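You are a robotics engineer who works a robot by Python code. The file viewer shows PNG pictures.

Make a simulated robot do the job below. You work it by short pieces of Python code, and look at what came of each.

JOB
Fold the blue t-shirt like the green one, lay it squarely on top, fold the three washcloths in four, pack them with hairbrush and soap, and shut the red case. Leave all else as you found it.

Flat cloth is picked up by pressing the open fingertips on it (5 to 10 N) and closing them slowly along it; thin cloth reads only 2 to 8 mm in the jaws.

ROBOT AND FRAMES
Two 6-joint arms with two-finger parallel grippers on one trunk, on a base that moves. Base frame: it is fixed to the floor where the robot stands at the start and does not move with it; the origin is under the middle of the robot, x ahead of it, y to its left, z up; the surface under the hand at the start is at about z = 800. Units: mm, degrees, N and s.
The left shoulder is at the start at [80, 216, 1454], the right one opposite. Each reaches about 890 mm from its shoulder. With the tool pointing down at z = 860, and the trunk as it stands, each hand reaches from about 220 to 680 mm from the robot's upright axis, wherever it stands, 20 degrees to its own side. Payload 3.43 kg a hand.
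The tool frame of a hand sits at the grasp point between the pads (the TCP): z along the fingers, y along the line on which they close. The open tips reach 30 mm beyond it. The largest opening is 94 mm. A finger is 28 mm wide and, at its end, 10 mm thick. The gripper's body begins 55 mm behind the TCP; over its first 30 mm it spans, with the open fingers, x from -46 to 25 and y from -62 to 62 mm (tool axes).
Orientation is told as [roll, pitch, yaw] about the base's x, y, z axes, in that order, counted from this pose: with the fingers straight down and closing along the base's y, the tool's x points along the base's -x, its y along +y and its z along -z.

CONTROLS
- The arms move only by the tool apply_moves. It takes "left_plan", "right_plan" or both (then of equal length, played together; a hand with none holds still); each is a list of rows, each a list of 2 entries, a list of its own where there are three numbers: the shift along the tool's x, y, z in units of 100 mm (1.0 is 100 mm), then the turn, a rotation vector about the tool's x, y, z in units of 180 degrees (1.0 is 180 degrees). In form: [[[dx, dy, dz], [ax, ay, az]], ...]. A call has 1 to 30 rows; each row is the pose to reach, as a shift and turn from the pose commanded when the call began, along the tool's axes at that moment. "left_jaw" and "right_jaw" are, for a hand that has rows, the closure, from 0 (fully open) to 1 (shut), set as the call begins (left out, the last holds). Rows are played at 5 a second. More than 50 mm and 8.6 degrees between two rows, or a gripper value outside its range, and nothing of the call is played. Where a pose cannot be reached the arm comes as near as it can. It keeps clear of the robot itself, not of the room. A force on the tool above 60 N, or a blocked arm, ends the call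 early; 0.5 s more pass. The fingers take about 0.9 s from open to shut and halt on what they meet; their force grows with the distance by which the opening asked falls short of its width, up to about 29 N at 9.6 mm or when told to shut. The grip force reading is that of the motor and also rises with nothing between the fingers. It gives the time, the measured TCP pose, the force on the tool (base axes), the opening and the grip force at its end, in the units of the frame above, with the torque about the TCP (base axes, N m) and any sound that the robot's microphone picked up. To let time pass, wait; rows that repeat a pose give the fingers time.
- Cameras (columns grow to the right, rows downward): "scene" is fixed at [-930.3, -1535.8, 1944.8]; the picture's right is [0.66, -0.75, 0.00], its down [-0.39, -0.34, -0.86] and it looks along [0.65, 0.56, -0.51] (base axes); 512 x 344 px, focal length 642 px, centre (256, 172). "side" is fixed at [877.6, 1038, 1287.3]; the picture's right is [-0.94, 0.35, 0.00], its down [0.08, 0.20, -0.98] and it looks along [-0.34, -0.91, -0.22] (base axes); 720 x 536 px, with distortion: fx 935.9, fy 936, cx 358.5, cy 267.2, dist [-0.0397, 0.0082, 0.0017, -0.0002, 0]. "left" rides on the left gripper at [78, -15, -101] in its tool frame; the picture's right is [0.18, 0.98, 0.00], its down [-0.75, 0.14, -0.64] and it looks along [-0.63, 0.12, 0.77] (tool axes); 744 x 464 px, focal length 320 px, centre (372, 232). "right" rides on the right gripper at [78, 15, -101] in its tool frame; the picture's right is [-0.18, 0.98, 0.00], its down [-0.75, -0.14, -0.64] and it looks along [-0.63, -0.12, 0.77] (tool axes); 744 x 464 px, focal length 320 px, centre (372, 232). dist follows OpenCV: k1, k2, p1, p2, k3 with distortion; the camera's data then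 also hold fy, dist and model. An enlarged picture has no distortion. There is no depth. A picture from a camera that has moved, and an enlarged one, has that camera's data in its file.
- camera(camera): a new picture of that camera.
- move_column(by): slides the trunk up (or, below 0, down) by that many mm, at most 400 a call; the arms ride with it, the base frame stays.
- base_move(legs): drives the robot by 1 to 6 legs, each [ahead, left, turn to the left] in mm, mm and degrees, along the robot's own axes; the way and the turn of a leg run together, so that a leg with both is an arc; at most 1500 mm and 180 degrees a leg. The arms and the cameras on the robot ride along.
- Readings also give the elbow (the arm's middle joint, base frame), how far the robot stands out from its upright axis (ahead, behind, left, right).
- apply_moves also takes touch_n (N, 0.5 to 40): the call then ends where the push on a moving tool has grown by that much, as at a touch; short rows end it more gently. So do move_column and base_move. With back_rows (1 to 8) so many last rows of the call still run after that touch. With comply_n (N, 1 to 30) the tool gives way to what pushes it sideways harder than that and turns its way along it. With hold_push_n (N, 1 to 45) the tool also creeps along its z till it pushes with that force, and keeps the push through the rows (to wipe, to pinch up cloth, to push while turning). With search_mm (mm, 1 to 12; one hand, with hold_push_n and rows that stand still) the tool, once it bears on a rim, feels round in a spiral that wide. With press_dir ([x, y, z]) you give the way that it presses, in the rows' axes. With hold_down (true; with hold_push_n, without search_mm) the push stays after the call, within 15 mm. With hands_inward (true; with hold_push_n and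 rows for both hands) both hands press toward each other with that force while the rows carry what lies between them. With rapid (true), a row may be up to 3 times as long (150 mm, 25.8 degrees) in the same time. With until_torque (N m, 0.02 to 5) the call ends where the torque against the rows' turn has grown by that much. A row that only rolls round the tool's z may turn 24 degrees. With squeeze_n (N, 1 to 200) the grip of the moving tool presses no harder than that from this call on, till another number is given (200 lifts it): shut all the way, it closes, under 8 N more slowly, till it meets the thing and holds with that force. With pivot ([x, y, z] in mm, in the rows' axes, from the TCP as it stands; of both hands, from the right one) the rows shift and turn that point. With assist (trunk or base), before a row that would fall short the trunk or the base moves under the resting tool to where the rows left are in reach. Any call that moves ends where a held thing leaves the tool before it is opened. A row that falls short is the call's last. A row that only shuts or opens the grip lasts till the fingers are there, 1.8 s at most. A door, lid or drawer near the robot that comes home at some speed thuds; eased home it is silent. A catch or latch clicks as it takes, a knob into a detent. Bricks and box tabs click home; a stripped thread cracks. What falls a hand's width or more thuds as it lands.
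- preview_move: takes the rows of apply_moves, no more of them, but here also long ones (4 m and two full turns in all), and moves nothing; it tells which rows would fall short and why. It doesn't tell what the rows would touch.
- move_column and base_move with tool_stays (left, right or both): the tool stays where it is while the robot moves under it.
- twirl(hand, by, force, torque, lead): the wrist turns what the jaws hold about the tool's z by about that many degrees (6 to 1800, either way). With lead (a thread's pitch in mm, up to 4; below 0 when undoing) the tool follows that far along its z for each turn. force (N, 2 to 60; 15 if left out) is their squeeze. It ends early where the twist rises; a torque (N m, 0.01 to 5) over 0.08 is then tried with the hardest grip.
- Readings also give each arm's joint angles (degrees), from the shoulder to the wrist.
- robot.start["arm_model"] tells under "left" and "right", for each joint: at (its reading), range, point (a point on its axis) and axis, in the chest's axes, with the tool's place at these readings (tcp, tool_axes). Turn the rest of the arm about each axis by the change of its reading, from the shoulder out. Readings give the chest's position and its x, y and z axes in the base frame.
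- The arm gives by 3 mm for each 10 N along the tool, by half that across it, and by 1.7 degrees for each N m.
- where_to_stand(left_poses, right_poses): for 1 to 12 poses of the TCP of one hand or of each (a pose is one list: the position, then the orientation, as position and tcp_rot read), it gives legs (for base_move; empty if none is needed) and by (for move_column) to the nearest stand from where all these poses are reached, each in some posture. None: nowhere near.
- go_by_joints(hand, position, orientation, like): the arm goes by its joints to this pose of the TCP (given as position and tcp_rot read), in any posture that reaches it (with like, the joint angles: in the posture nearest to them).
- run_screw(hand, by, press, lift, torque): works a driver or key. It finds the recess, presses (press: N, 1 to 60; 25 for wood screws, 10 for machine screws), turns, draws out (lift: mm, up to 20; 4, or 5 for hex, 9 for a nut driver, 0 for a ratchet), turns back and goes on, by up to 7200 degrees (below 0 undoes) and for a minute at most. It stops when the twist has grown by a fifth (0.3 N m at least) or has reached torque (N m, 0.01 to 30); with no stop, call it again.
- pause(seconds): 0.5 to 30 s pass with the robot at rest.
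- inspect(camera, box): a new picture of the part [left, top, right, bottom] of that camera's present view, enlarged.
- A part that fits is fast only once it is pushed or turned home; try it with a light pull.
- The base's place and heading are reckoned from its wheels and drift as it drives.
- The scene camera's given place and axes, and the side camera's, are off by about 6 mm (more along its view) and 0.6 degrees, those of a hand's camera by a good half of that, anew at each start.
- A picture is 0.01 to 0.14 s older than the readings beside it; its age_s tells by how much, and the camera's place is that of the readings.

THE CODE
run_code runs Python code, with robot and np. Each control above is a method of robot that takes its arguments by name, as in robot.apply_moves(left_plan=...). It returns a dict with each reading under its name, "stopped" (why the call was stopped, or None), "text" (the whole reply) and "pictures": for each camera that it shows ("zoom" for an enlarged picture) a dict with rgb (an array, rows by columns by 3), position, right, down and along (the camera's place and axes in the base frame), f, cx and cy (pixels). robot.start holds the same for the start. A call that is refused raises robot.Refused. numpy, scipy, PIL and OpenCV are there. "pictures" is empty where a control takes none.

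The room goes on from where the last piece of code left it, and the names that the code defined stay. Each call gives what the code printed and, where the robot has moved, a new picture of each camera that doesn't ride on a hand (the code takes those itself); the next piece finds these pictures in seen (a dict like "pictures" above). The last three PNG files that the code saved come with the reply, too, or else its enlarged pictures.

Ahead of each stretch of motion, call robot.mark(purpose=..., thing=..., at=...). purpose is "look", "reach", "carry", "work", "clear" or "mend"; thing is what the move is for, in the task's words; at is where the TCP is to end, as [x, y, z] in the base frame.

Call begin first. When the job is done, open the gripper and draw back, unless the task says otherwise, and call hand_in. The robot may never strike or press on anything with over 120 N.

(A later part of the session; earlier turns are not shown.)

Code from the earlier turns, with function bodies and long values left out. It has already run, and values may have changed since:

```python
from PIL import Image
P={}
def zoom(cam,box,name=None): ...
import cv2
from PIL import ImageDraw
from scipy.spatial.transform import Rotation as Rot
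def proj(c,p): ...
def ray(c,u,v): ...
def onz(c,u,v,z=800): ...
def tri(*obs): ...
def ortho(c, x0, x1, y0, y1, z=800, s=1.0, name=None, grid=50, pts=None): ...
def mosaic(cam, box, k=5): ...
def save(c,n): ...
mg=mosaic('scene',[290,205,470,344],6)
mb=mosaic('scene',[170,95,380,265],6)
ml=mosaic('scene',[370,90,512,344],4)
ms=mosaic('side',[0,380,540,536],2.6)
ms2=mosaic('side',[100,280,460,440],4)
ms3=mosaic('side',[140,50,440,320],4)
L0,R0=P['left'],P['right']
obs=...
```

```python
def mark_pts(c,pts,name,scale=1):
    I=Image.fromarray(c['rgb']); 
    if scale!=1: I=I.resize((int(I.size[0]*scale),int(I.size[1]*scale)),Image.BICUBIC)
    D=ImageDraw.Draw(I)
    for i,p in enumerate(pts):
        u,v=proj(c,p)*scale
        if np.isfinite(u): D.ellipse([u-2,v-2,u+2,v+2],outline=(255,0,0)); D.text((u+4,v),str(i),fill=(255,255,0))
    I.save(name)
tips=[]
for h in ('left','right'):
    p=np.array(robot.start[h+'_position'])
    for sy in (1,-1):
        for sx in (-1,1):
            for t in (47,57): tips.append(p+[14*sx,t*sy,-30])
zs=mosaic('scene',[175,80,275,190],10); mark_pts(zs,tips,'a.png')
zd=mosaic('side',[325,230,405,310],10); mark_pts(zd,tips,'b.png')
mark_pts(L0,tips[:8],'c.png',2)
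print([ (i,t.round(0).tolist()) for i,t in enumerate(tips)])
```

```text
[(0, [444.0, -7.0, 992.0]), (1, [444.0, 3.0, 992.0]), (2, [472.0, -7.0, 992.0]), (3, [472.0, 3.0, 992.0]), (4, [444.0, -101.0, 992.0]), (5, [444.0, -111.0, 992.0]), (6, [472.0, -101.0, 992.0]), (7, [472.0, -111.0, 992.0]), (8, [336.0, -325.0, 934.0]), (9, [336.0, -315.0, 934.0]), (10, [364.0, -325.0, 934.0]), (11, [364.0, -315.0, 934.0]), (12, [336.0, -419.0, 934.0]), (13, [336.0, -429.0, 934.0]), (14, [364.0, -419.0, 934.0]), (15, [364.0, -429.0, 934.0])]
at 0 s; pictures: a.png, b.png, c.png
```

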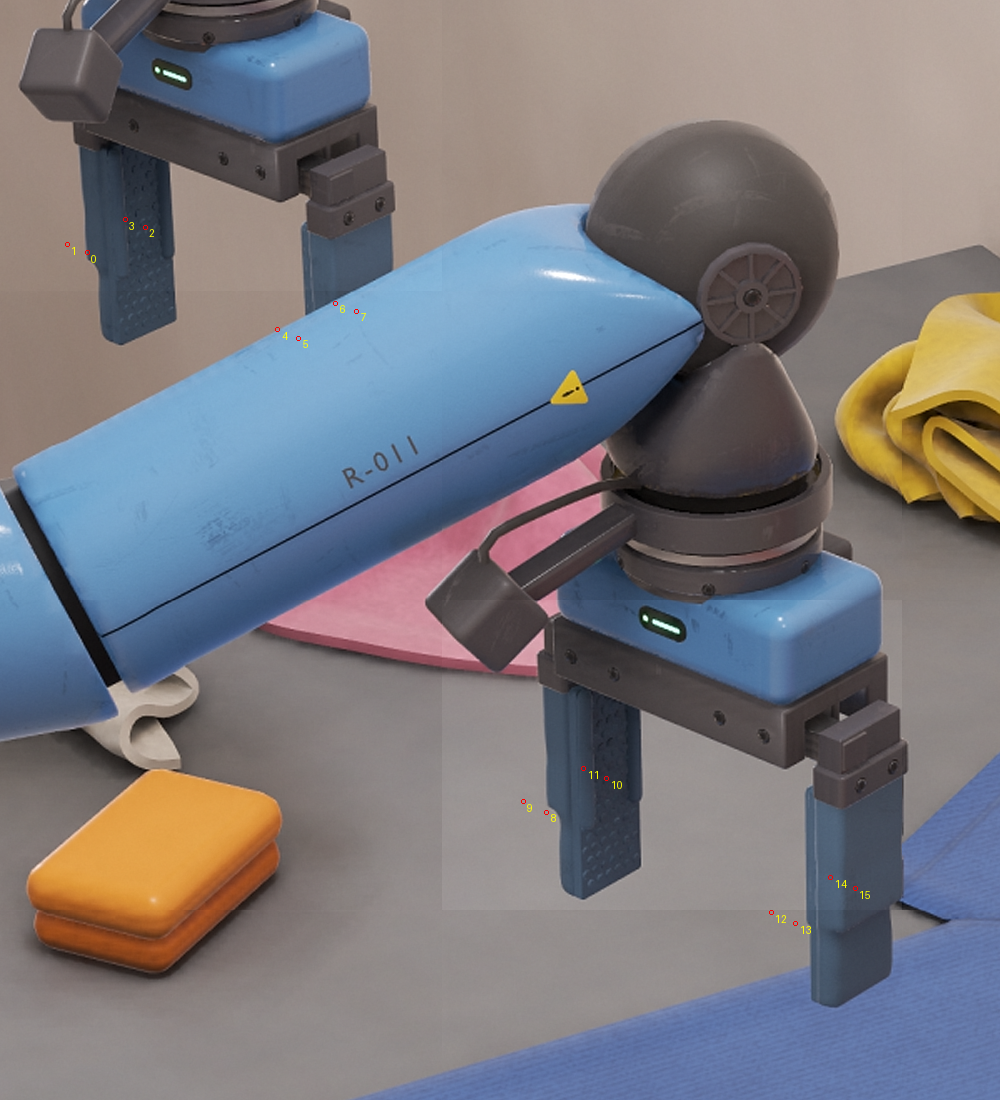

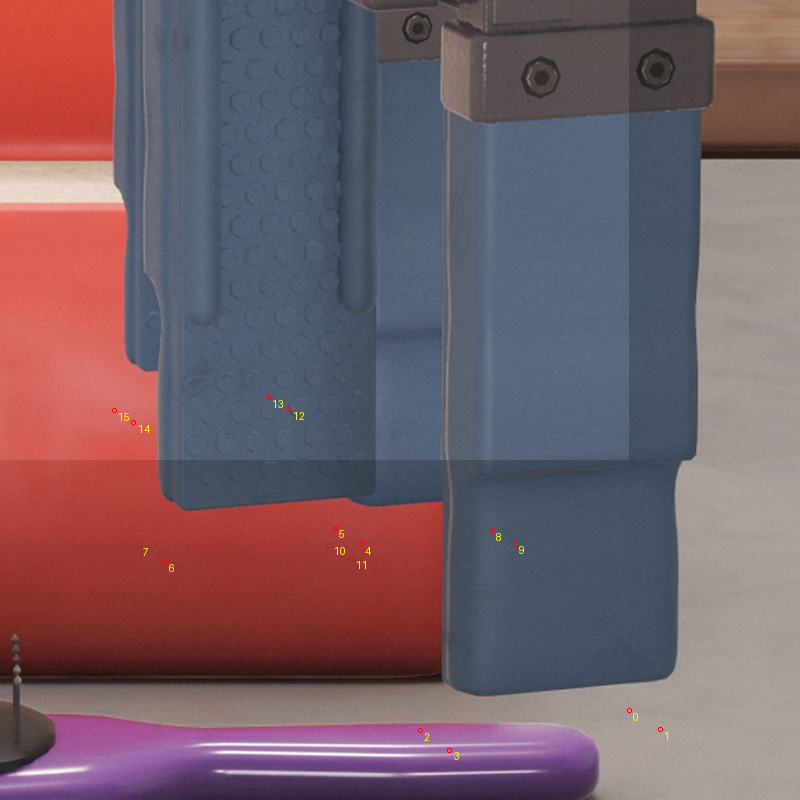

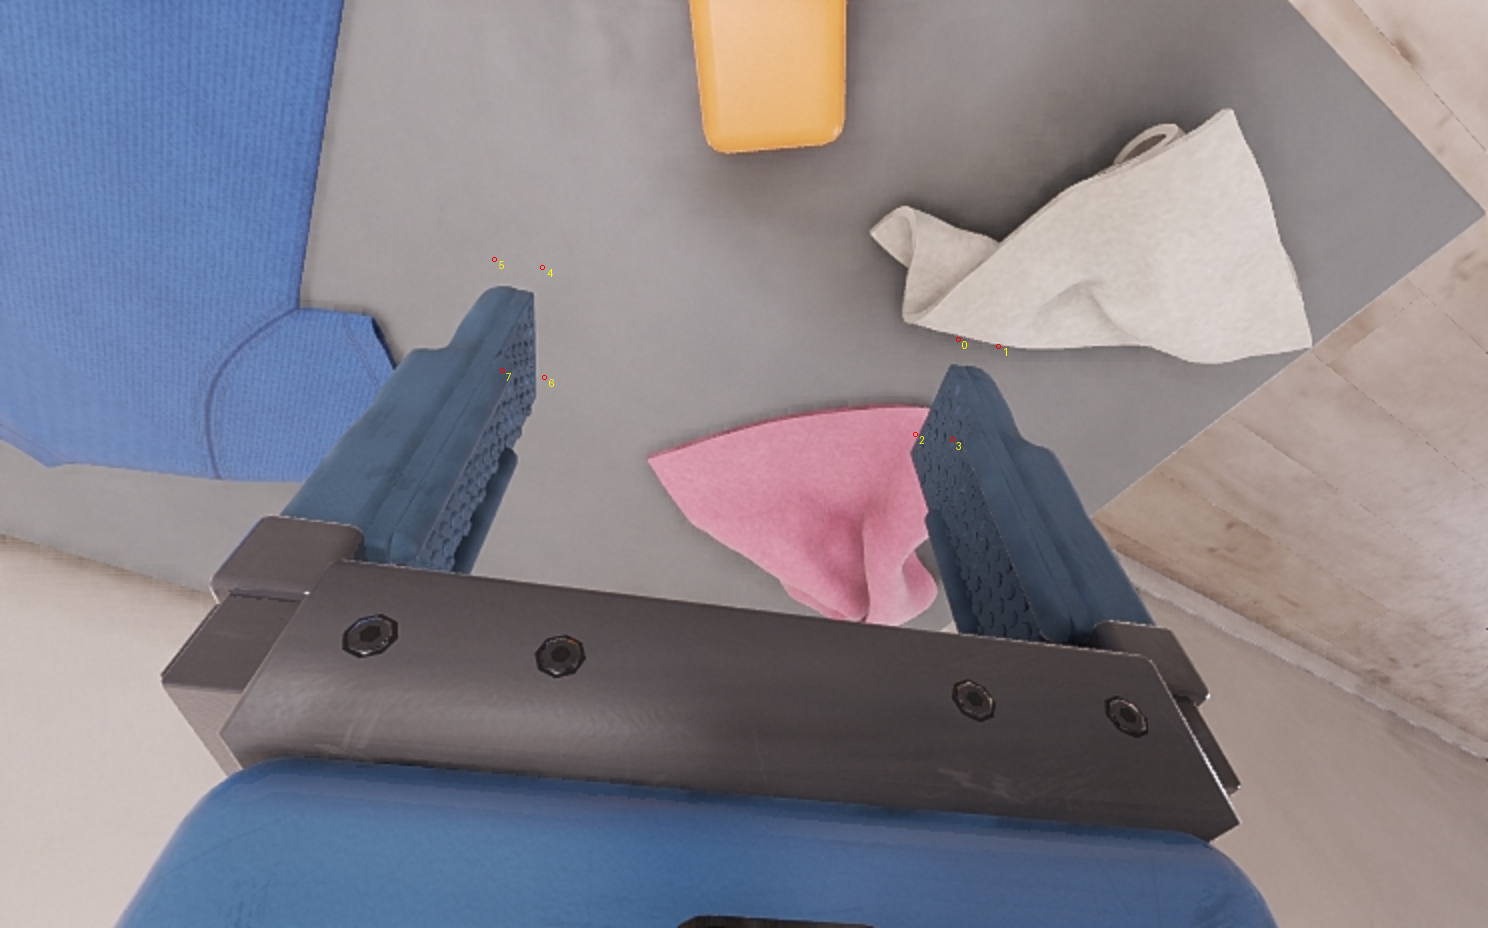

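```python
from scipy.optimize import least_squares
def corr(c,q):
    # q: rotvec (rad) and shift, both in the camera's axes
    A=np.stack([c['right'],c['down'],c['along']],1)
    U,_,Vt=np.linalg.svd(A);A=U@Vt
    A2=A@Rot.from_rotvec(q[:3]).as_matrix()
    d=dict(c);d['position']=c['position']+A@q[3:6];d['right'],d['down'],d['along']=A2.T
    return d
for c,n in ((mb,'scene'),(zs,'scene'),(mg,'scene'),(ml,'scene'),(ms,'side'),(ms2,'side'),(ms3,'side'),(zd,'side'),(L0,'left'),(R0,'right')): c['cam']=n
known=[(zs,0,120,345),(zs,2,178,319),(zs,8,582,899),(zs,10,641,866),(zs,13,832,1008),(zs,15,892,974),
(zd,3,474,696),(zd,1,678,677),(zd,6,186,511),(zd,4,376,495),(zd,14,148,372),(zd,11,368,506),
(L0,4,266.5,146),(L0,6,268,200),(L0,0,476.5,182.5),(L0,2,455.5,226),
(R0,8,477,141),(R0,10,476,194),(R0,12,260,181),(R0,14,281,226)]
known=[(c,tips[i],u,v) for c,i,u,v in known]
obs['pink']=[(L0,324,229),(ms,580,147)]
obs['colL']=[(mb,1013,469),(ms2,83,307),(L0,25,233)]
obs['shL']=[(mb,855,416),(ms2,140,386),(L0,108,239.5)]
obs['slRtop']=[(ms2,497,88),(R0,88,279)]
names=list(obs)
cams=['scene','side','left','right']
def resid(x):
    Q={n:x[6*i:6*i+6] for i,n in enumerate(cams)}; r=[]
    for n in cams:
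        s=1 if n in('scene','side') else .55
        r+=list(Q[n][:3]/np.radians(.5*s))+list(Q[n][3:]/(np.array([5,5,10])*s))
    def e(c,p,u,v,sig):
        cc=corr(c,Q[c['cam']]); d=np.linalg.norm(p-cc['position'])
        return list((proj(cc,p)-[u,v])/cc['f']*d/sig)
    for c,p,u,v in known: r+=e(c,p,u,v,1.2)
    pts=x[25:].reshape(-1,3)
    for k,p in zip(names,pts):
        for c,u,v in obs[k]: r+=e(c,p,u,v,1.5)
        r.append((p[2]-x[24]-4)/3)
    return np.array(r)
x0=np.r_[np.zeros(24),800,np.concatenate([onz(*obs[k][-1],803) for k in names])]
S=least_squares(resid,x0,x_scale='jac',loss='soft_l1')
Q={n:S.x[6*i:6*i+6] for i,n in enumerate(cams)}
for n in cams: print(n,np.degrees(Q[n][:3]).round(2),Q[n][3:].round(1))
print('z0',S.x[24],np.abs(S.fun).max(),S.cost)
SP=dict(zip(names,S.x[25:].reshape(-1,3)))
for k in names: print(k,SP[k].round(1))
```

```text
scene [ 0.72 -0.26  0.44] [-1.9 -1.4 -3.6]
side [-0.29 -0.03 -0.26] [-1.8  0.7  1.8]
left [ 0.06 -0.06 -0.18] [ 1.7 -5.1  0.3]
right [-0.11  0.2   0.05] [ 0.5 -1.1  4.4]
z0 798.3491143930205 1.8525285315052693 12.67811359744073
hemL [ 298.6 -180.   802.3]
hemR [ 175.  -522.2  802. ]
colL [ 727.  -466.2  800.9]
colR [ 688.3 -572.9  801.2]
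pitL [ 574.7 -276.2  801.4]
pitR [ 449.2 -622.9  801.6]
slLtop [ 685.  -213.5  802. ]
shL [ 717.  -360.8  802.1]
shR [ 608.2 -650.8  803. ]
slRlow [ 423.4 -652.9  803.8]
slLlow [ 572.2 -237.6  803.6]
pink [643.6 -81.4 803.8]
slRtop [ 493.6 -742.   803. ]
at 0 s; pictures: none, as the robot has not moved
```

```python
def fix(c,cam=None):
    cam=cam or c['cam']; d=corr(c,Q[cam]); d['cam']=cam; return d
TH=np.radians(-19.8)
RT=Rot.from_euler('z',TH).as_matrix()
def toB(p): return RT@np.asarray(p,float)
def toT(p): return RT.T@np.asarray(p,float)
def camT(c):
    d=dict(c)
    for k in ('position','right','down','along'): d[k]=RT.T@c[k]
    return d
def FT(c,cam=None): return camT(fix(c,cam))
for k in names: print(k,toT(SP[k]).round(1))
mall=mosaic('scene',[130,90,512,344],4); mall['cam']='scene'
ortho(FT(mall),250,1050,-1300,550,799,0.85,'a.png',100)
ortho(FT(mg),300,750,-1000,-550,825,2,'b.png',50)
ortho(FT(mb),280,950,-650,150,802,1.5,'c.png',50)
```

```text
hemL [342.  -68.2 802.3]
hemR [ 341.6 -432.1  802. ]
colL [ 841.9 -192.4  800.9]
colR [ 841.6 -305.9  801.2]
pitL [634.3 -65.2 801.4]
pitR [ 633.6 -433.9  801.6]
slLtop [716.9  31.2 802. ]
shL [796.9 -96.6 802.1]
shR [ 792.7 -406.3  803. ]
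slRlow [ 619.6 -470.8  803.8]
slLlow [618.8 -29.7 803.6]
pink [633.1 141.4 803.8]
slRtop [ 715.8 -530.9  803. ]
at 0 s; pictures: a.png, b.png, c.png
```

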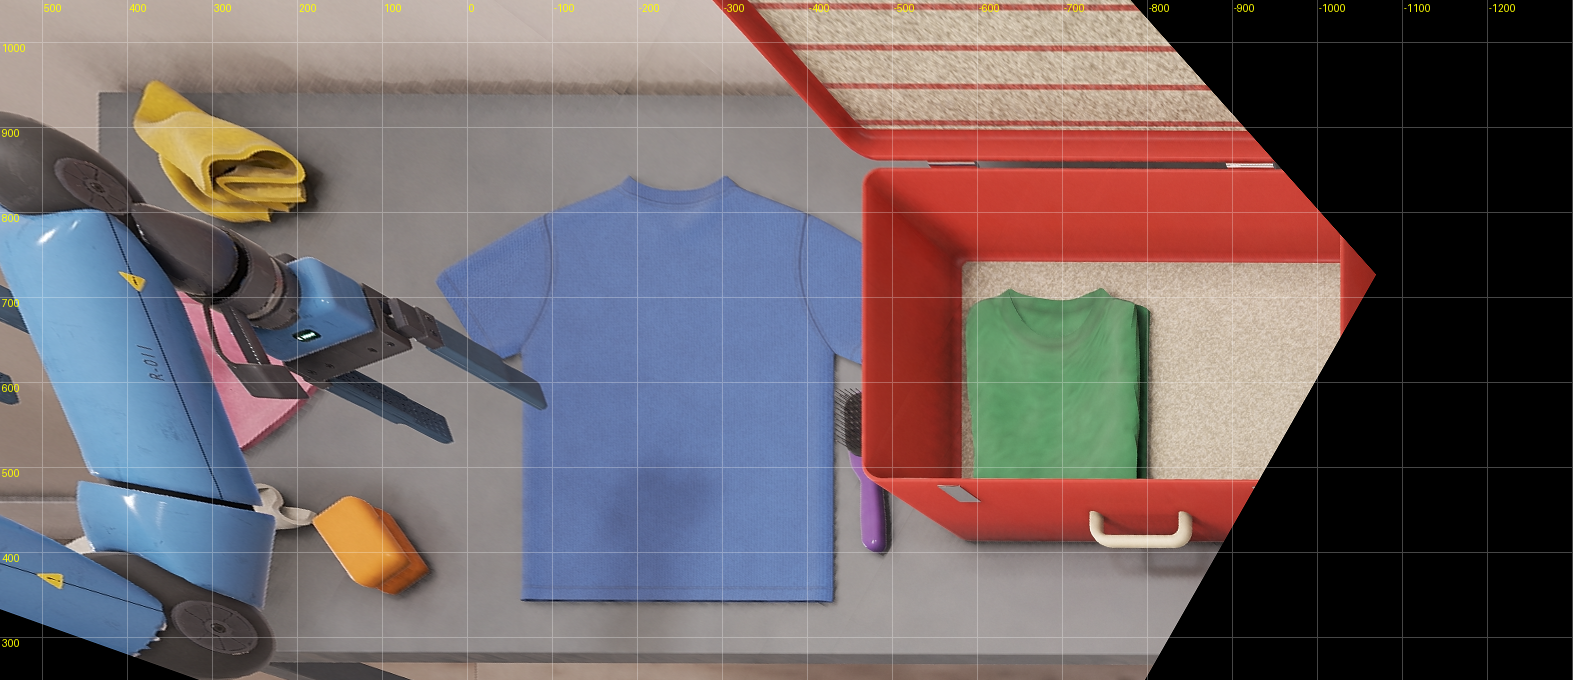

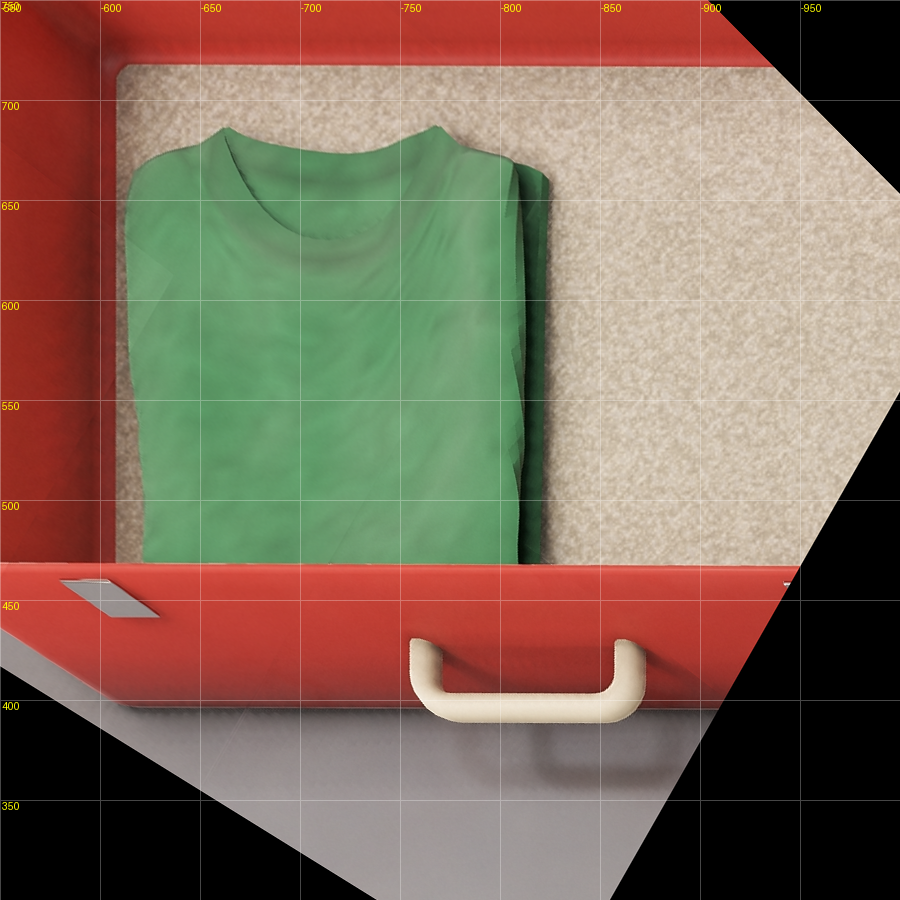

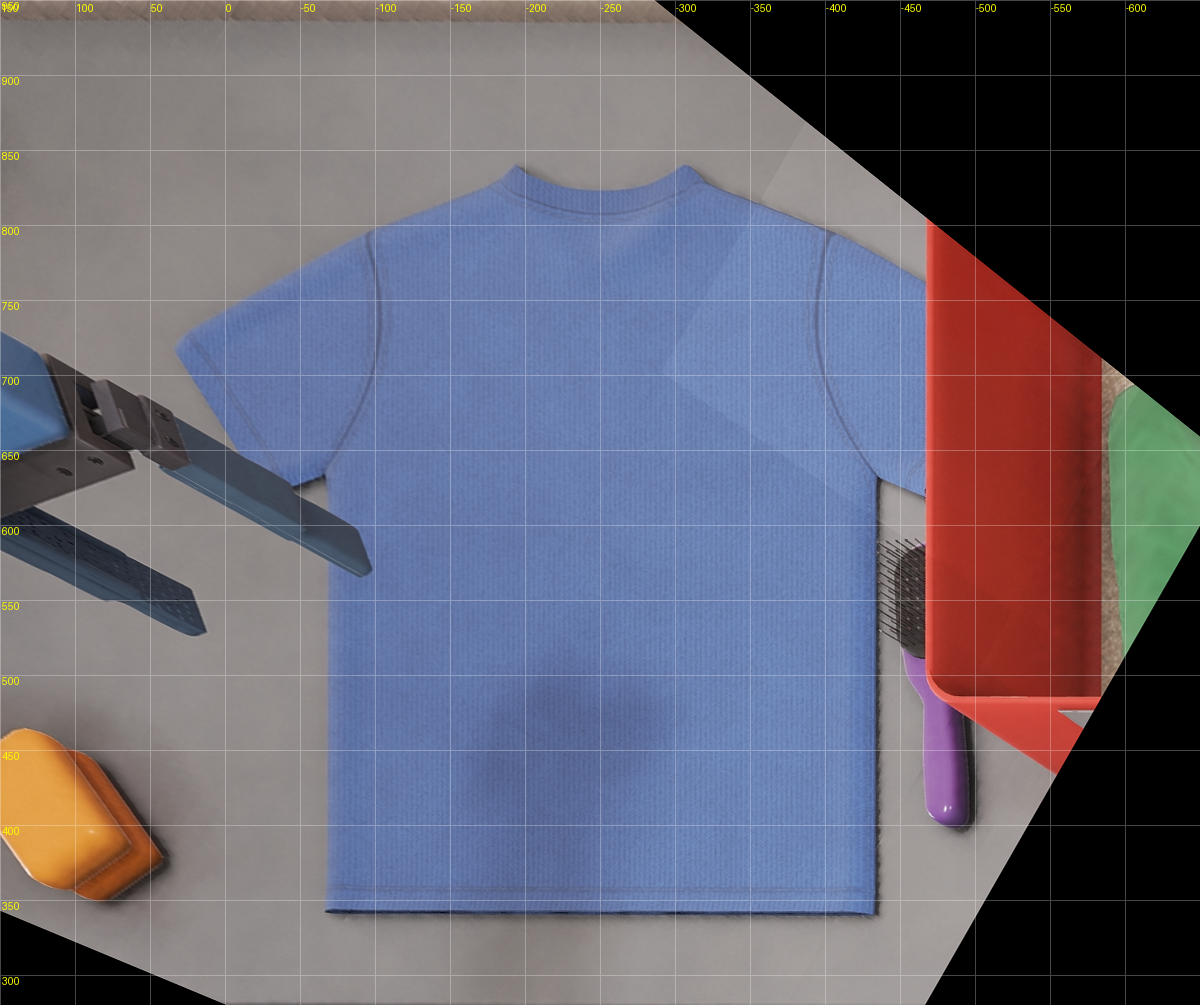

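```python
SC=FT(P['scene'],'scene');SD=FT(P['side'],'side')
mgT,ms3T,mlT,mbT,msT=FT(mg),FT(ms3),FT(ml),FT(mb),FT(ms)
print('rear left rim corner',tri((mgT,600,38),(ms3T,285,800)))
print('lid top left',tri((mlT,218,52),(ms3T,125,122)))
print('tab top-left',tri((mlT,490,131),(ms3T,170,62)))
def onplane(c,u,v,ax,val):
    d=ray(c,u,v);return (c['position']+d*(val-c['position'][ax])/d[ax]).round(1)
print('case bottom rear-left (side)',onz(ms3T,290,990,799).round(),'rim',onplane(ms3T,500,802,1,-586),'far rim',onz(ms3T,500,637,905).round())
print('rim left (scene)',onz(mgT,300,137,905).round(),'front',onz(mgT,300,500,905).round(),'rear',onz(mgT,900,272,905).round())
# stays: plane through side camera and cable line, crossed with scene rays
for (a,b),(sc1,sc2) in [(((605,240),(541,534)),((85,300),(342,705))),]:
    pass
z=mosaic('scene',[0,0,220,344],3);save(z,'a.png')
z2_=mosaic('side',[480,0,720,536],2);save(z2_,'b.png')
```

```text
rear left rim corner (array([ 743.9, -579.1,  897.5]), [2.2, 2.2])
lid top left (array([ 813.2, -588.7, 1232. ]), [2.1, 2.1])
tab top-left (array([ 828.1, -807.5, 1259.2]), [0.5, 0.5])
case bottom rear-left (side) [ 747. -583.  799.] rim [ 637.9 -586.   896.7] far rim [  676. -1051.   905.]
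rim left (scene) [ 559. -584.  905.] front [ 408. -794.  905.] rear [ 728. -801.  905.]
at 0 s; pictures: a.png, b.png
```

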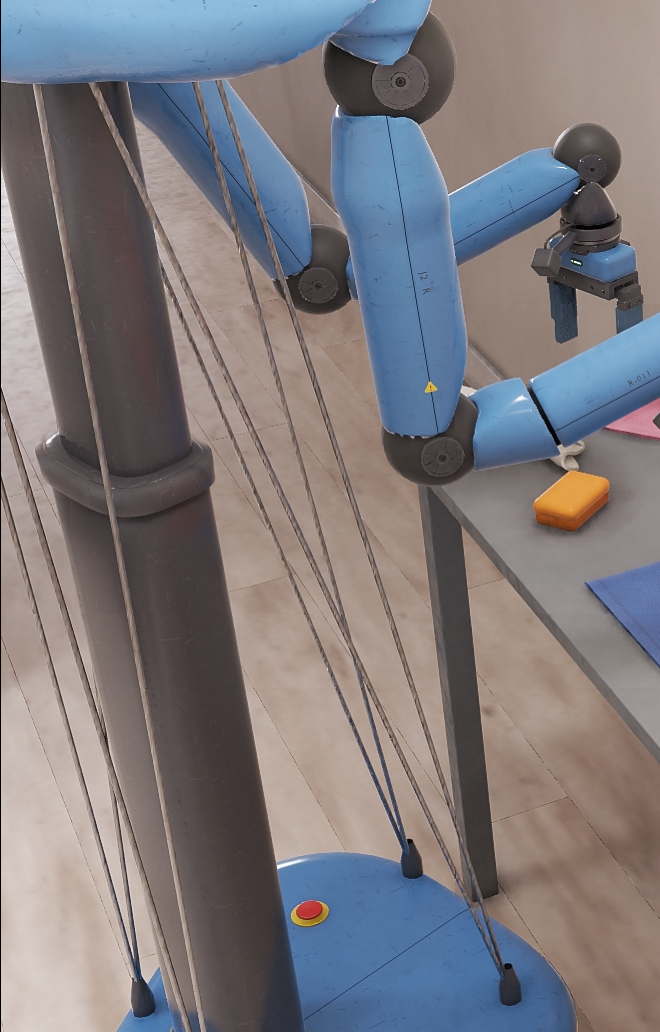

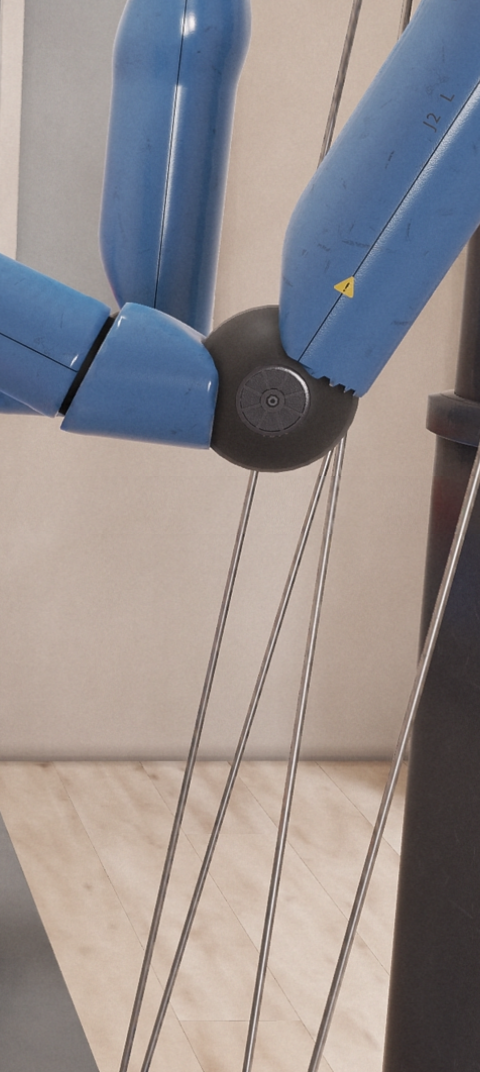

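```python
za,zb=fix(z,'scene'),fix(z2_,'side')
def line_at(c1,a1,b1,c2,a2,b2,zz):
    n1=np.cross(ray(c1,*a1),ray(c1,*b1));n2=np.cross(ray(c2,*a2),ray(c2,*b2))
    return np.linalg.solve(np.array([n1,n2,[0,0,1]]),[n1@c1['position'],n2@c2['position'],zz]).round()
for s,d in [(((508,965),(222,82)),((253,472),(126,1070))),(((508,965),(93,85)),((328,455),(147,1070))),(((410,840),(197,82)),((342,440),(247,1070))),(((410,840),(160,260)),((478,450),(314,1070)))]:
    print([line_at(za,*s,zb,*d,zz) for zz in (300,780,1400)])
R0m=np.diag([-1.,1,-1])
def RM(roll=0,pitch=0,yaw=0): return Rot.from_euler('xyz',[roll,pitch,yaw],degrees=True).as_matrix()@R0m
def rpy(R): return Rot.from_matrix(R@R0m.T).as_euler('xyz',degrees=True)
L1,L2=364.2,319.7
def ik(h,p,R,base):
    # base=(u,v,heading deg,chest z); all in table axes
    Rb=Rot.from_euler('z',base[2],degrees=True).as_matrix();o=np.array([base[0],base[1],base[3]])
    sg=1 if h=='left' else -1
    sh=np.array([79.7,215.7*sg,0]);W=Rb.T@(np.asarray(p,float)-205*R[:,2]-o)-sh;Rl=Rb.T@R
    q1=np.arctan2(W[1],W[0]);r=np.hypot(W[0],W[1]);d=np.hypot(r,W[2])
    if d>L1+L2-1: return dict(ok=False,why='far %.0f'%(d-L1-L2),d=d)
    a=np.arctan2(r,-W[2])-np.arccos((L1**2+d*d-L2**2)/(2*L1*d))
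    e=np.array([L1*np.sin(a),-L1*np.cos(a)]);b=np.arctan2(r-e[0],-(W[2]-e[1]))
    q2=np.degrees(a)-5.86;fa=b+np.radians(6.62);q4=np.degrees(fa)-q2
    er=np.array([np.cos(q1),np.sin(q1),0]);n=np.array([-np.sin(q1),np.cos(q1),0])
    f=er*np.sin(fa)+np.array([0,0,-np.cos(fa)]);zt=Rl[:,2]
    q6=-np.degrees(np.arccos(np.clip(f@zt,-1,1)))
    ax=np.cross(f,zt);ax/=np.linalg.norm(ax)+1e-9
    q5=np.degrees(np.arctan2(np.cross(n,ax)@f,n@ax))
    q7=np.degrees(np.arctan2(np.cross(ax,Rl[:,1])@-zt,ax@Rl[:,1]))
    q1=np.degrees(q1)
    E=Rb@(sh+er*e[0]+[0,0,e[1]])+o
    why=[k for k,c in (('q1',abs(q1)>105),('q2',not -64<q2<122),('q4',not 8<q4<145),('q5',abs(q5)>160),('q6',abs(q6)>113),('q7',abs(q7)>169)) if c]
    return dict(ok=not why,why=why,q=np.round([q1,q2,q4,q5,q6,q7]),S=Rb@sh+o,E=E,W=np.asarray(p,float)-205*R[:,2],d=d)
b0=(0.3,0,19.8,1454.3)
for h in ('left','right'):
    print(ik(h,toT(robot.start[h+'_position']),RT.T@RM(*robot.start[h+'_tcp_rot']),b0),robot.start[h+'_joint angles'],toT(robot.start[h+'_position']))
```

```text
[array([200., -86., 300.]), array([106., -98., 780.]), array([ -14., -114., 1400.])]
[array([ 179., -116.,  300.]), array([  42., -127.,  780.]), array([-136., -141., 1400.])]
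[array([249., 143., 300.]), array([144.,  68., 780.]), array([   9.,  -29., 1400.])]
[array([250., 148., 300.]), array([128., 129., 780.]), array([ -30.,  104., 1400.])]
{'ok': False, 'why': ['q6'], 'q': array([ -36.,   20.,   95.,    0., -115.,   36.]), 'S': array([   2.22242789,  229.94539411, 1454.3       ]), 'E': array([ 156.68113523,  186.46949092, 1127.35353103]), 'W': array([ 449.06093751,  104.17257029, 1227.1       ]), 'd': np.float64(516.820371980658)} [-35.5, 20.3, 0.0, 94.6, 0.0, -114.9, 35.5] [ 449.06093751  104.17257029 1022.1       ]
{'ok': True, 'why': [], 'q': array([ -30.,   -6.,  116.,   -0., -111.,   30.]), 'S': array([ 148.35396668, -175.95056962, 1454.3       ]), 'E': array([ 150.56238914, -176.3514812 , 1090.1069164 ]), 'W': array([ 455.29243497, -231.67142391, 1169.4       ]), 'd': np.float64(422.4737233474126)} [30.1, -5.5, 0.0, 116.5, 0.0, -111.1, -30.1] [ 455.29243497 -231.67142391  964.4       ]
at 0 s; pictures: none, as the robot has not moved
```

```python
def segd(a,b,c,d):
    u=b-a;v=d-c;w=a-c;A=u@u;B=u@v;C=v@v;D=u@w;E=v@w;den=A*C-B*B
    s=np.clip((B*E-C*D)/den,0,1) if den>1e-6 else 0
    t=np.clip((B*s+E)/max(C,1e-9),0,1);s=np.clip((B*t-D)/max(A,1e-9),0,1)
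    return np.linalg.norm(a+s*u-c-t*v)
def caps(h,p,R,k):
    p=np.asarray(p,float);sg=-1 if h=='left' else 1
    return [(k['S'],k['E'],58),(k['E'],k['W'],50),(k['W'],p-R[:,2]*120,45),(p+R@[-8,-35,-80],p+R@[-8,35,-80],35),(p-R[:,2]*60,p+R[:,2]*10,25),(p+R@[88,15*sg,-108],p+R@[30,0,-135],25)]
def clear(pl,Rl,pr,Rr,base):
    kl,kr=ik('left',pl,Rl,base),ik('right',pr,Rr,base)
    if not(kl['ok'] and kr['ok']): return -999,kl,kr
    return min(segd(a,b,c,d)-r1-r2 for a,b,r1 in caps('left',pl,Rl,kl) for c,d,r2 in caps('right',pr,Rr,kr)),kl,kr
def foldpath(p0,vf,hmax,tilt,n=4,pitch=0,yaw=0):
    out=[]
    for s in np.linspace(0,1,n+1):
        a=np.pi*s;v=vf+(p0[1]-vf)*np.cos(a);zz=800+hmax*np.sin(a)+10*s
        R=Rot.from_euler('x',np.sign(p0[1]-vf)*tilt*s,degrees=True).as_matrix()@RM(0,pitch,yaw)
        out.append((np.array([p0[0],v,zz])-30*R[:,2],R))
    return out
import itertools
def search(far,near,farhand,us=(40,70),heads=range(-50,51,10),vs=range(-600,101,40),zs_=(1250,1300,1350,1400)):
    res=[]
    for u,hd,v,zc in itertools.product(us,heads,vs,zs_):
        b=(u,v,hd,zc);m=1e9;dm=0
        for (pf,Rf),(pn,Rn) in zip(far,near):
            c,kl,kr=clear(pf,Rf,pn,Rn,b) if farhand=='left' else clear(pn,Rn,pf,Rf,b)
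            m=min(m,c)
            if m<0:break
            dm=max(dm,kl['d'],kr['d'])
        if m>=0 and dm<675: res.append((round(m),round(dm),b))
    return sorted(res,reverse=True)[:6]
for tf,tn in ((30,30),(30,15),(15,15)):
  for fh in ('left','right'):
    print(tf,tn,fh,search(foldpath((708,15),-153,110,tf),foldpath((362,-75),-153,55,tn),fh))
```

```text
30 30 left []
30 30 right []
30 15 left []
30 15 right []
15 15 left []
15 15 right []
at 0 s; pictures: none, as the robot has not moved
```

```python
def search(far,near,farhand,us=(70,),heads=range(-60,61,10),vs=range(-700,201,40),zs_=(1200,1250,1300,1350,1400),n=3):
    res=[]
    for u,hd,v,zc in itertools.product(us,heads,vs,zs_):
        b=(u,v,hd,zc);m=1e9;dm=0
        for (pf,Rf),(pn,Rn) in zip(far,near):
            c,kl,kr=clear(pf,Rf,pn,Rn,b) if farhand=='left' else clear(pn,Rn,pf,Rf,b)
            m=min(m,c)
            if m<-100:break
            dm=max(dm,kl['d'],kr['d'])
        if m>=-100 and dm<680: res.append((round(m),round(dm),b))
    return sorted(res,reverse=True)[:n]
for tf,tn,pf,pn,uf in ((20,20,0,0,708),(20,20,-20,0,708),(20,20,-20,-20,708),(20,20,0,0,660),(30,0,0,0,708)):
  for fh in ('left','right'):
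    print(tf,tn,pf,pn,uf,fh,search(foldpath((uf,15),-153,110,tf,pitch=pf),foldpath((362,-75),-153,55,tn,pitch=pn),fh))
print(RM(0,-20,0)[:,2])
```

```text
20 20 0 0 708 left [(-52, 676, (70, -220, -30, 1400)), (-73, 676, (70, -260, -60, 1400)), (-73, 673, (70, -300, -20, 1400))]
20 20 0 0 708 right [(-29, 676, (70, -340, 60, 1400)), (-49, 669, (70, -220, 40, 1400)), (-52, 660, (70, -260, 50, 1400))]
20 20 -20 0 708 left [(29, 654, (70, 20, -60, 1350)), (27, 658, (70, -20, -50, 1350)), (23, 665, (70, -60, -40, 1350))]
20 20 -20 0 708 right [(38, 665, (70, -420, 60, 1350)), (8, 637, (70, -380, 60, 1350)), (3, 664, (70, -380, 60, 1400))]
20 20 -20 -20 708 left [(27, 654, (70, 20, -60, 1350)), (26, 677, (70, -60, -30, 1300)), (25, 658, (70, -20, -50, 1350))]
20 20 -20 -20 708 right [(81, 672, (70, -460, 60, 1300)), (80, 653, (70, -460, 60, 1250)), (77, 676, (70, -420, 50, 1300))]
20 20 0 0 660 left [(-71, 672, (70, -300, -10, 1400)), (-84, 673, (70, -380, 0, 1400)), (-86, 652, (70, -300, -20, 1400))]
20 20 0 0 660 right [(0, 673, (70, -380, 60, 1400)), (-2, 678, (70, -340, 50, 1400)), (-34, 648, (70, -340, 60, 1400))]
30 0 0 0 708 left [(-49, 676, (70, -260, -60, 1400)), (-64, 668, (70, -260, -50, 1400)), (-79, 668, (70, -300, -30, 1400))]
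30 0 0 0 708 right [(78, 676, (70, -380, 60, 1350)), (57, 676, (70, -340, 60, 1400)), (29, 654, (70, -300, 60, 1400))]
[ 0.34202014  0.         -0.93969262]
at 0 s; pictures: none, as the robot has not moved
```

```python
def caps(h,p,R,k):
    p=np.asarray(p,float);sg=-1 if h=='left' else 1
    return [(k['S'],k['E'],54),(k['E'],k['W'],45),(k['W'],p-R[:,2]*120,40),(p+R@[-8,-30,-80],p+R@[-8,30,-80],35),(p-R[:,2]*60,p+R[:,2]*10,25),(p+R@[88,15*sg,-108],p+R@[30,0,-135],25)]
for tf,tn,pf,pn in ((25,25,0,0),(25,15,0,0),(25,25,-12,0),(25,25,-12,-12)):
  for fh in ('left','right'):
    print(tf,tn,pf,pn,fh,search(foldpath((705,15),-153,105,tf,pitch=pf),foldpath((362,-75),-153,55,tn,pitch=pn),fh,us=(85,),heads=range(-70,71,10),vs=range(-560,121,20),zs_=(1230,1270,1310,1350)))
```

```text
25 25 0 0 left [(-83, 674, (85, -400, 0, 1350)), (-89, 673, (85, -420, 0, 1350))]
25 25 0 0 right [(8, 678, (85, -400, 60, 1350)), (8, 676, (85, -440, 70, 1350)), (-8, 665, (85, -380, 60, 1350))]
25 15 0 0 left [(-83, 673, (85, -420, 0, 1350)), (-88, 674, (85, -400, 0, 1350))]
25 15 0 0 right [(46, 678, (85, -400, 60, 1350)), (46, 676, (85, -440, 70, 1350)), (29, 665, (85, -380, 60, 1350))]
25 25 -12 0 left [(-10, 668, (85, -140, -30, 1350)), (-17, 678, (85, -180, -20, 1350)), (-25, 655, (85, -160, -30, 1350))]
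25 25 -12 0 right [(61, 677, (85, -500, 70, 1310)), (45, 662, (85, -480, 70, 1310)), (29, 668, (85, -420, 60, 1350))]
25 25 -12 -12 left [(-14, 668, (85, -140, -30, 1350)), (-23, 678, (85, -180, -20, 1350)), (-30, 655, (85, -160, -30, 1350))]
25 25 -12 -12 right [(85, 678, (85, -520, 70, 1270)), (84, 679, (85, -480, 60, 1270)), (68, 677, (85, -500, 70, 1310))]
at 0 s; pictures: none, as the robot has not moved
```

```python
from scipy.interpolate import PchipInterpolator
from scipy.spatial.transform import Slerp
ST=dict(robot.start)
DR=np.zeros(3)  # drift: true table pose = Rz(DR[2]) * told + DR[:2]
def RD(): return Rot.from_euler('z',DR[2],degrees=True).as_matrix()@RT.T
def b2t(p): return RD()@np.asarray(p,float)+[DR[0],DR[1],0]
def t2b(p): return RD().T@(np.asarray(p,float)-[DR[0],DR[1],0])
def upd(r):
    for k,v in r.items():
        if k not in('pictures',): ST[k]=v
    return r
def pose(h): return b2t(ST[h+'_position']),RD()@RM(*ST[h+'_tcp_rot'])
def base():
    x,y,hd=ST['robot x, y, heading'];p=b2t([x,y,0]);return (p[0],p[1],hd+19.8+DR[2],ST['chest position'][2])
def show():
    print('t',ST['t'],'stopped',ST['stopped'],'base',np.round(base(),1))
    for h in('left','right'):
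        p,R=pose(h);print(' ',h,p.round(1),rpy(R).round(1),'F',(RD()@np.array(ST[h+'_wrist_force'])).round(1),'w',ST[h+'_grip_width'],'g',ST[h+'_grip_force'])
    for l in ST['text'].split('\n'):
        if any(w in l.lower() for w in('sound','short','stop','heard','thud','click','left the','bump')): print('  !',l)
def drive(*goals,**kw):
    b=base();legs=[]
    for g in goals:
        th=np.radians(g[2]-b[2]);d=Rot.from_euler('z',-b[2],degrees=True).as_matrix()[:2,:2]@(np.array(g[:2])-b[:2])
        V=np.eye(2) if abs(th)<1e-4 else np.array([[np.sin(th),-(1-np.cos(th))],[1-np.cos(th),np.sin(th)]])/th
        a=np.linalg.solve(V,d);legs.append([float(a[0]),float(a[1]),float(g[2]-b[2])]);b=g
    upd(robot.base_move(legs=legs,**kw));show()
def column(z,**kw): upd(robot.move_column(by=float(z-base()[3]),**kw));show()
def MK(purpose,thing,at): robot.mark(purpose=purpose,thing=thing,at=[float(round(x)) for x in t2b(at)])
def path(wps,step=35,rstep=7,ease=True,n=None,start=None):
    # wps: {hand:[(p,R),...]} of equal length -> rows as poses, on one smooth curve
    full={h:[(start or {}).get(h) or pose(h)]+[(np.asarray(p,float),R) for p,R in w] for h,w in wps.items()}
    m=len(next(iter(full.values())));seg=np.zeros(m-1)
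    for w in full.values():
        for i in range(m-1):
            seg[i]=max(seg[i],np.linalg.norm(w[i+1][0]-w[i][0])/step,np.degrees(Rot.from_matrix(w[i][1].T@w[i+1][1]).magnitude())/rstep,1e-3)
    t=np.r_[0,np.cumsum(seg)]
    N=n or int(np.ceil(t[-1]+(1 if ease else 0)))
    while True:
        if ease and N>=4:
            wt=np.ones(N);wt[0]=wt[-1]=.5;s=np.cumsum(wt)/wt.sum()*t[-1]
        else: s=np.arange(1,N+1)/N*t[-1]
        s=np.minimum(s,t[-1]);out={};ok=True
        for h,w in full.items():
            ps=PchipInterpolator(t,np.array([a for a,_ in w]))(s);Rs=Slerp(t,Rot.from_matrix(np.array([a for _,a in w])))(s).as_matrix()
            out[h]=list(zip(ps,Rs));pp=[w[0]]+out[h]
            for a,b in zip(pp,pp[1:]):
                if np.linalg.norm(a[0]-b[0])>48 or np.degrees(Rot.from_matrix(a[1].T@b[1]).magnitude())>8.3: ok=False
        if ok: return out
        N+=1
def check(rows,b=None,verbose=True):
    b=b or base();N=len(next(iter(rows.values())));mc=1e9;bad=[];dm=0;ez=1e9
    for i in range(N):
        q={h:(rows[h][i] if h in rows else pose(h)) for h in('left','right')}
        ks={h:ik(h,*q[h],b) for h in q}
        for h in rows:
            dm=max(dm,ks[h]['d'])
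            if not ks[h]['ok']: bad.append((i,h,ks[h]['why'],ks[h].get('q')))
            if 'E' in ks[h]: ez=min(ez,ks[h]['E'][2])
        if all('E' in k for k in ks.values()):
            mc=min(mc,min(segd(a,b_,c,d)-r1-r2 for a,b_,r1 in caps('left',*q['left'],ks['left']) for c,d,r2 in caps('right',*q['right'],ks['right'])))
    if verbose: print('rows',N,'clear %.0f reach %.0f elbow z %.0f'%(mc,dm,ez),'bad',bad[:2],bad[-1:] if len(bad)>2 else '')
    return mc,bad
def torows(h,ps):
    p0,R_=pose(h)
    return [[(R_.T@(p-p0)/100).tolist(),(Rot.from_matrix(R_.T@R).as_rotvec()/np.pi).tolist()] for p,R in ps]
def jaw(w): return float(np.clip(1-w/94,0,1))
def play(rows,lw=None,rw=None,quiet=False,**kw):
    N=len(next(iter(rows.values())));k=int(np.ceil(N/30));sz=int(np.ceil(N/k))
    for i in range(0,N,sz):
        a={h+'_plan':torows(h,r[i:i+sz]) for h,r in rows.items()}
        if lw is not None and i==0:a['left_jaw']=jaw(lw)
        if rw is not None and i==0:a['right_jaw']=jaw(rw)
        r=upd(robot.apply_moves(**a,**kw))
        if r['stopped']:break
    if not quiet or r['stopped']: show()
    return r
def preview(rows):
    print(robot.preview_move(**{h+'_plan':torows(h,r[:30]) for h,r in rows.items()})['text'])
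def go(left=None,right=None,lw=None,rw=None,step=38,rstep=7.5,ease=True,n=None,force=False,quiet=False,**kw):
    rows=path({h:w for h,w in(('left',left),('right',right)) if w is not None},step,rstep,ease,n)
    mc,bad=check(rows,verbose=not quiet)
    if (bad or mc<0) and not force: raise RuntimeError('path not ok %s %s'%(mc,bad[:3]))
    return play(rows,lw,rw,quiet,**kw)
def pic(cam):
    c=robot.camera(camera=cam)['pictures'][cam];c=fix(c,cam)
    if cam in('scene','side'): return camT(c)
    d=dict(c);d['position']=b2t(c['position'])
    for k in('right','down','along'): d[k]=RD()@c[k]
    return d
def hi(cam,pts,k=5,pad=8):
    # enlarged, corrected picture of a fixed camera around these table points
    c=SC if cam=='scene' else {a:b for a,b in SD.items() if a!='dist'}
    uv=proj(c,np.array(pts,float));H,W=P[cam]['rgb'].shape[:2]
    box=[int(max(0,uv[:,0].min()-pad)),int(max(0,uv[:,1].min()-pad)),int(min(W,uv[:,0].max()+pad)),int(min(H,uv[:,1].max()+pad))]
    return FT(mosaic(cam,box,k),cam)
def boxpts(u0,u1,v0,v1,z0=798,z1=830): return [(u,v,z) for u in(u0,u1) for v in(v0,v1) for z in(z0,z1)]
def tip(p,R): return (np.asarray(p,float)-30*R[:,2],R)
MK('reach','blue t-shirt',[582,-303,964])
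drive((75,-420,60))
```

```text
t 3.3 stopped None base [  79.4 -418.7   60.  1454.3]
  left [ 354.   -52.1 1022.6] [ 0.1 -0.1 60. ] F [-0.9  0.3 -0.9] w 94.0 g 0.1
  right [ 575.2 -304.7  964.3] [ 0.1  0.  59.9] F [ 0.6 -0.5  0.3] w 94.0 g 0.0
at 3 s; pictures: scene, side
```

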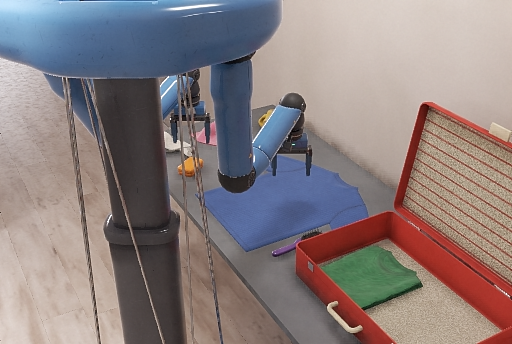

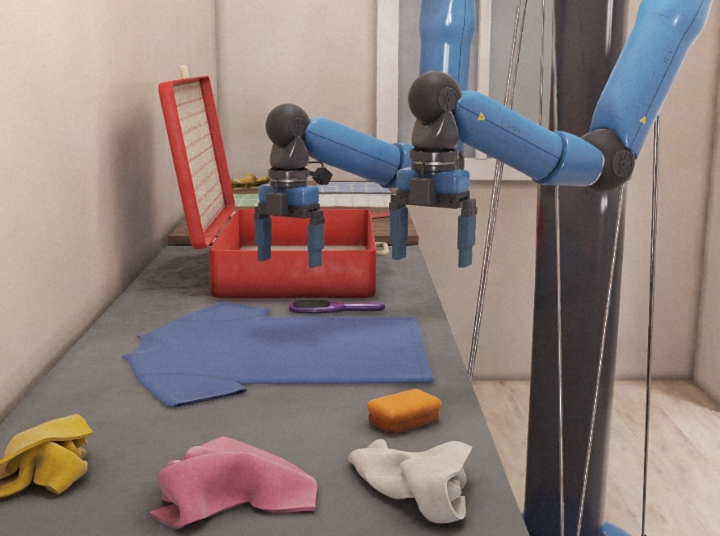

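```python
shirtpts=[toT(SP[k]) for k in names]
def tipc(h):
    p,R=pose(h);w=ST[h+'_grip_width']/2
    return [p+R@[14*sx,(w+t)*sy,30] for sy in(1,-1) for sx in(1,-1) for t in(0,10)]
cl,cr=pic('left'),pic('right')
ortho(cl,250,750,-150,450,800,1.5,'a.png',50,shirtpts)
ortho(cr,500,950,-600,100,802,1.5,'b.png',50,shirtpts)
tp=tipc('left')+tipc('right')
hs=hi('side',tp,5,14);mark_pts(hs,tp,'c.png')
```

```text
at 3 s; pictures: a.png, b.png, c.png
```

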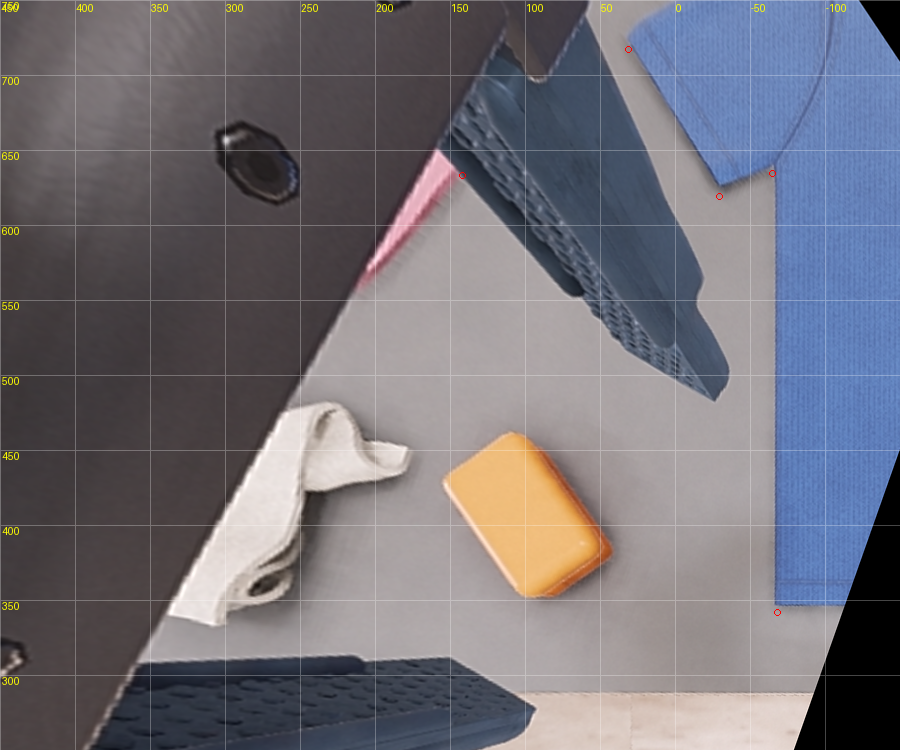

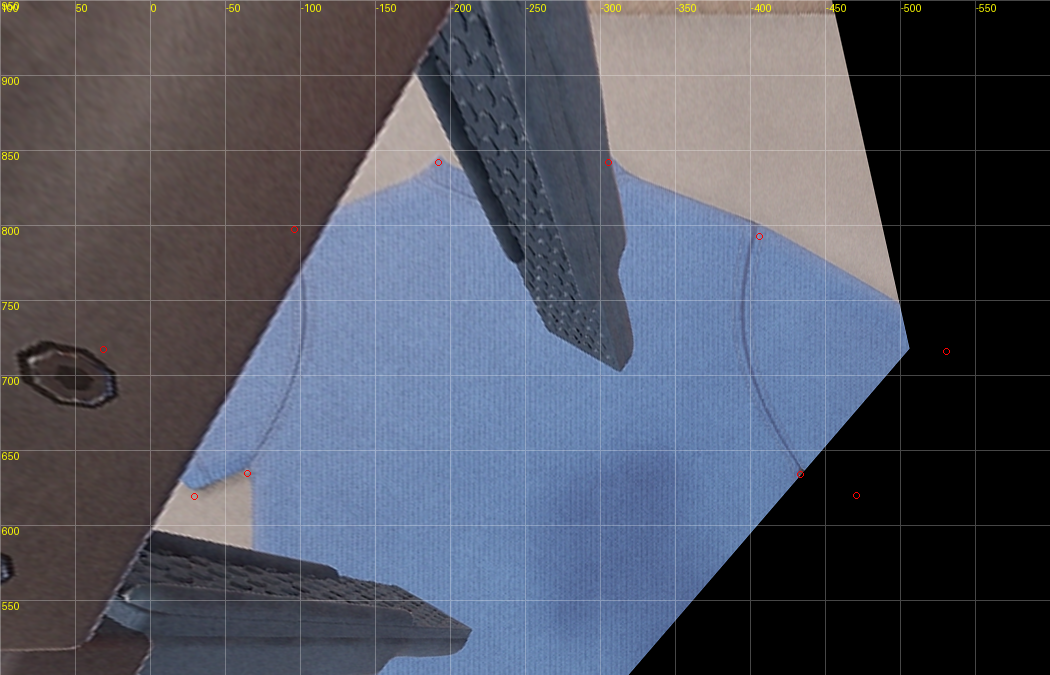

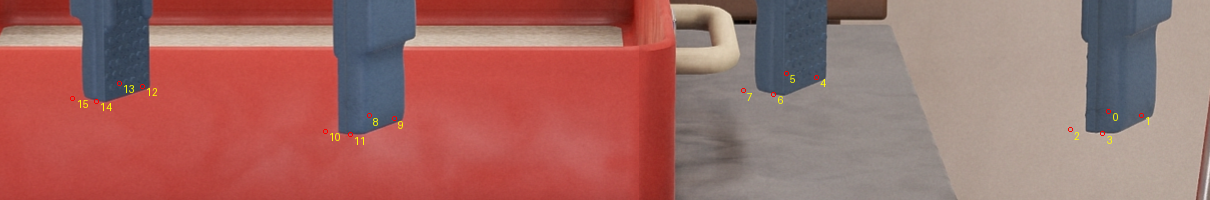

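```python
DR[:]=[-4,0,0]
def arc(u,v0,v1,h,tilt,pitch=0,z0=800,z1=812,yaw=0,n=6,u1=None):
    out=[];u1=u if u1 is None else u1
    for s in np.linspace(0,1,n+1)[1:]:
        a=np.pi*s;f=(1-np.cos(a))/2
        R=Rot.from_euler('x',np.sign(v0-v1)*tilt*s,degrees=True).as_matrix()@RM(0,pitch,yaw)
        out.append(tip([u+(u1-u)*f,v0+(v1-v0)*f,z0+(z1-z0)*f+h*np.sin(a)],R))
    return out
b=base()
for zc in (1310,1330,1350):
  for pf in (-6,-10,-14):
    bb=(b[0],b[1],b[2],zc)
    st={'left':tip([362,-79,799],RM()),'right':tip([712,9,799],RM(0,pf,0))}
    rows=path({'left':arc(362,-79,-187,42,22),'right':arc(712,9,-275,105,25,pf)},start=st)
    print(zc,pf,ik('right',*st['right'],bb)['d'].round(),end=' ');check(rows,bb)
```

```text
1310 -6 666.0 rows 13 clear 70 reach 653 elbow z 955 bad [(4, 'left', ['q6'], array([ -48.,   17.,   98.,    9., -113.,  -16.])), (5, 'left', ['q6'], array([ -50.,   16.,   99.,   11., -114.,  -14.]))] [(8, 'left', ['q6'], array([ -58.,   15.,  100.,   16., -114.,   -9.]))]
1310 -10 657.0 rows 13 clear 72 reach 644 elbow z 952 bad [(4, 'left', ['q6'], array([ -48.,   17.,   98.,    9., -113.,  -16.])), (5, 'left', ['q6'], array([ -50.,   16.,   99.,   11., -114.,  -14.]))] [(8, 'left', ['q6'], array([ -58.,   15.,  100.,   16., -114.,   -9.]))]
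1310 -14 650.0 rows 13 clear 75 reach 637 elbow z 949 bad [(4, 'left', ['q6'], array([ -48.,   17.,   98.,    9., -113.,  -16.])), (5, 'left', ['q6'], array([ -50.,   16.,   99.,   11., -114.,  -14.]))] [(8, 'left', ['q6'], array([ -58.,   15.,  100.,   16., -114.,   -9.]))]
1330 -6 674.0 rows 13 clear 69 reach 661 elbow z 974 bad [] 
1330 -10 666.0 rows 13 clear 72 reach 653 elbow z 971 bad [] 
1330 -14 659.0 rows 13 clear 75 reach 645 elbow z 969 bad [] 
1350 -6 683.0 rows 13 clear 69 reach 670 elbow z 994 bad [] 
1350 -10 675.0 rows 13 clear 71 reach 662 elbow z 991 bad [] 
1350 -14 668.0 rows 13 clear 75 reach 655 elbow z 989 bad []
at 3 s; pictures: none, as the robot has not moved
```

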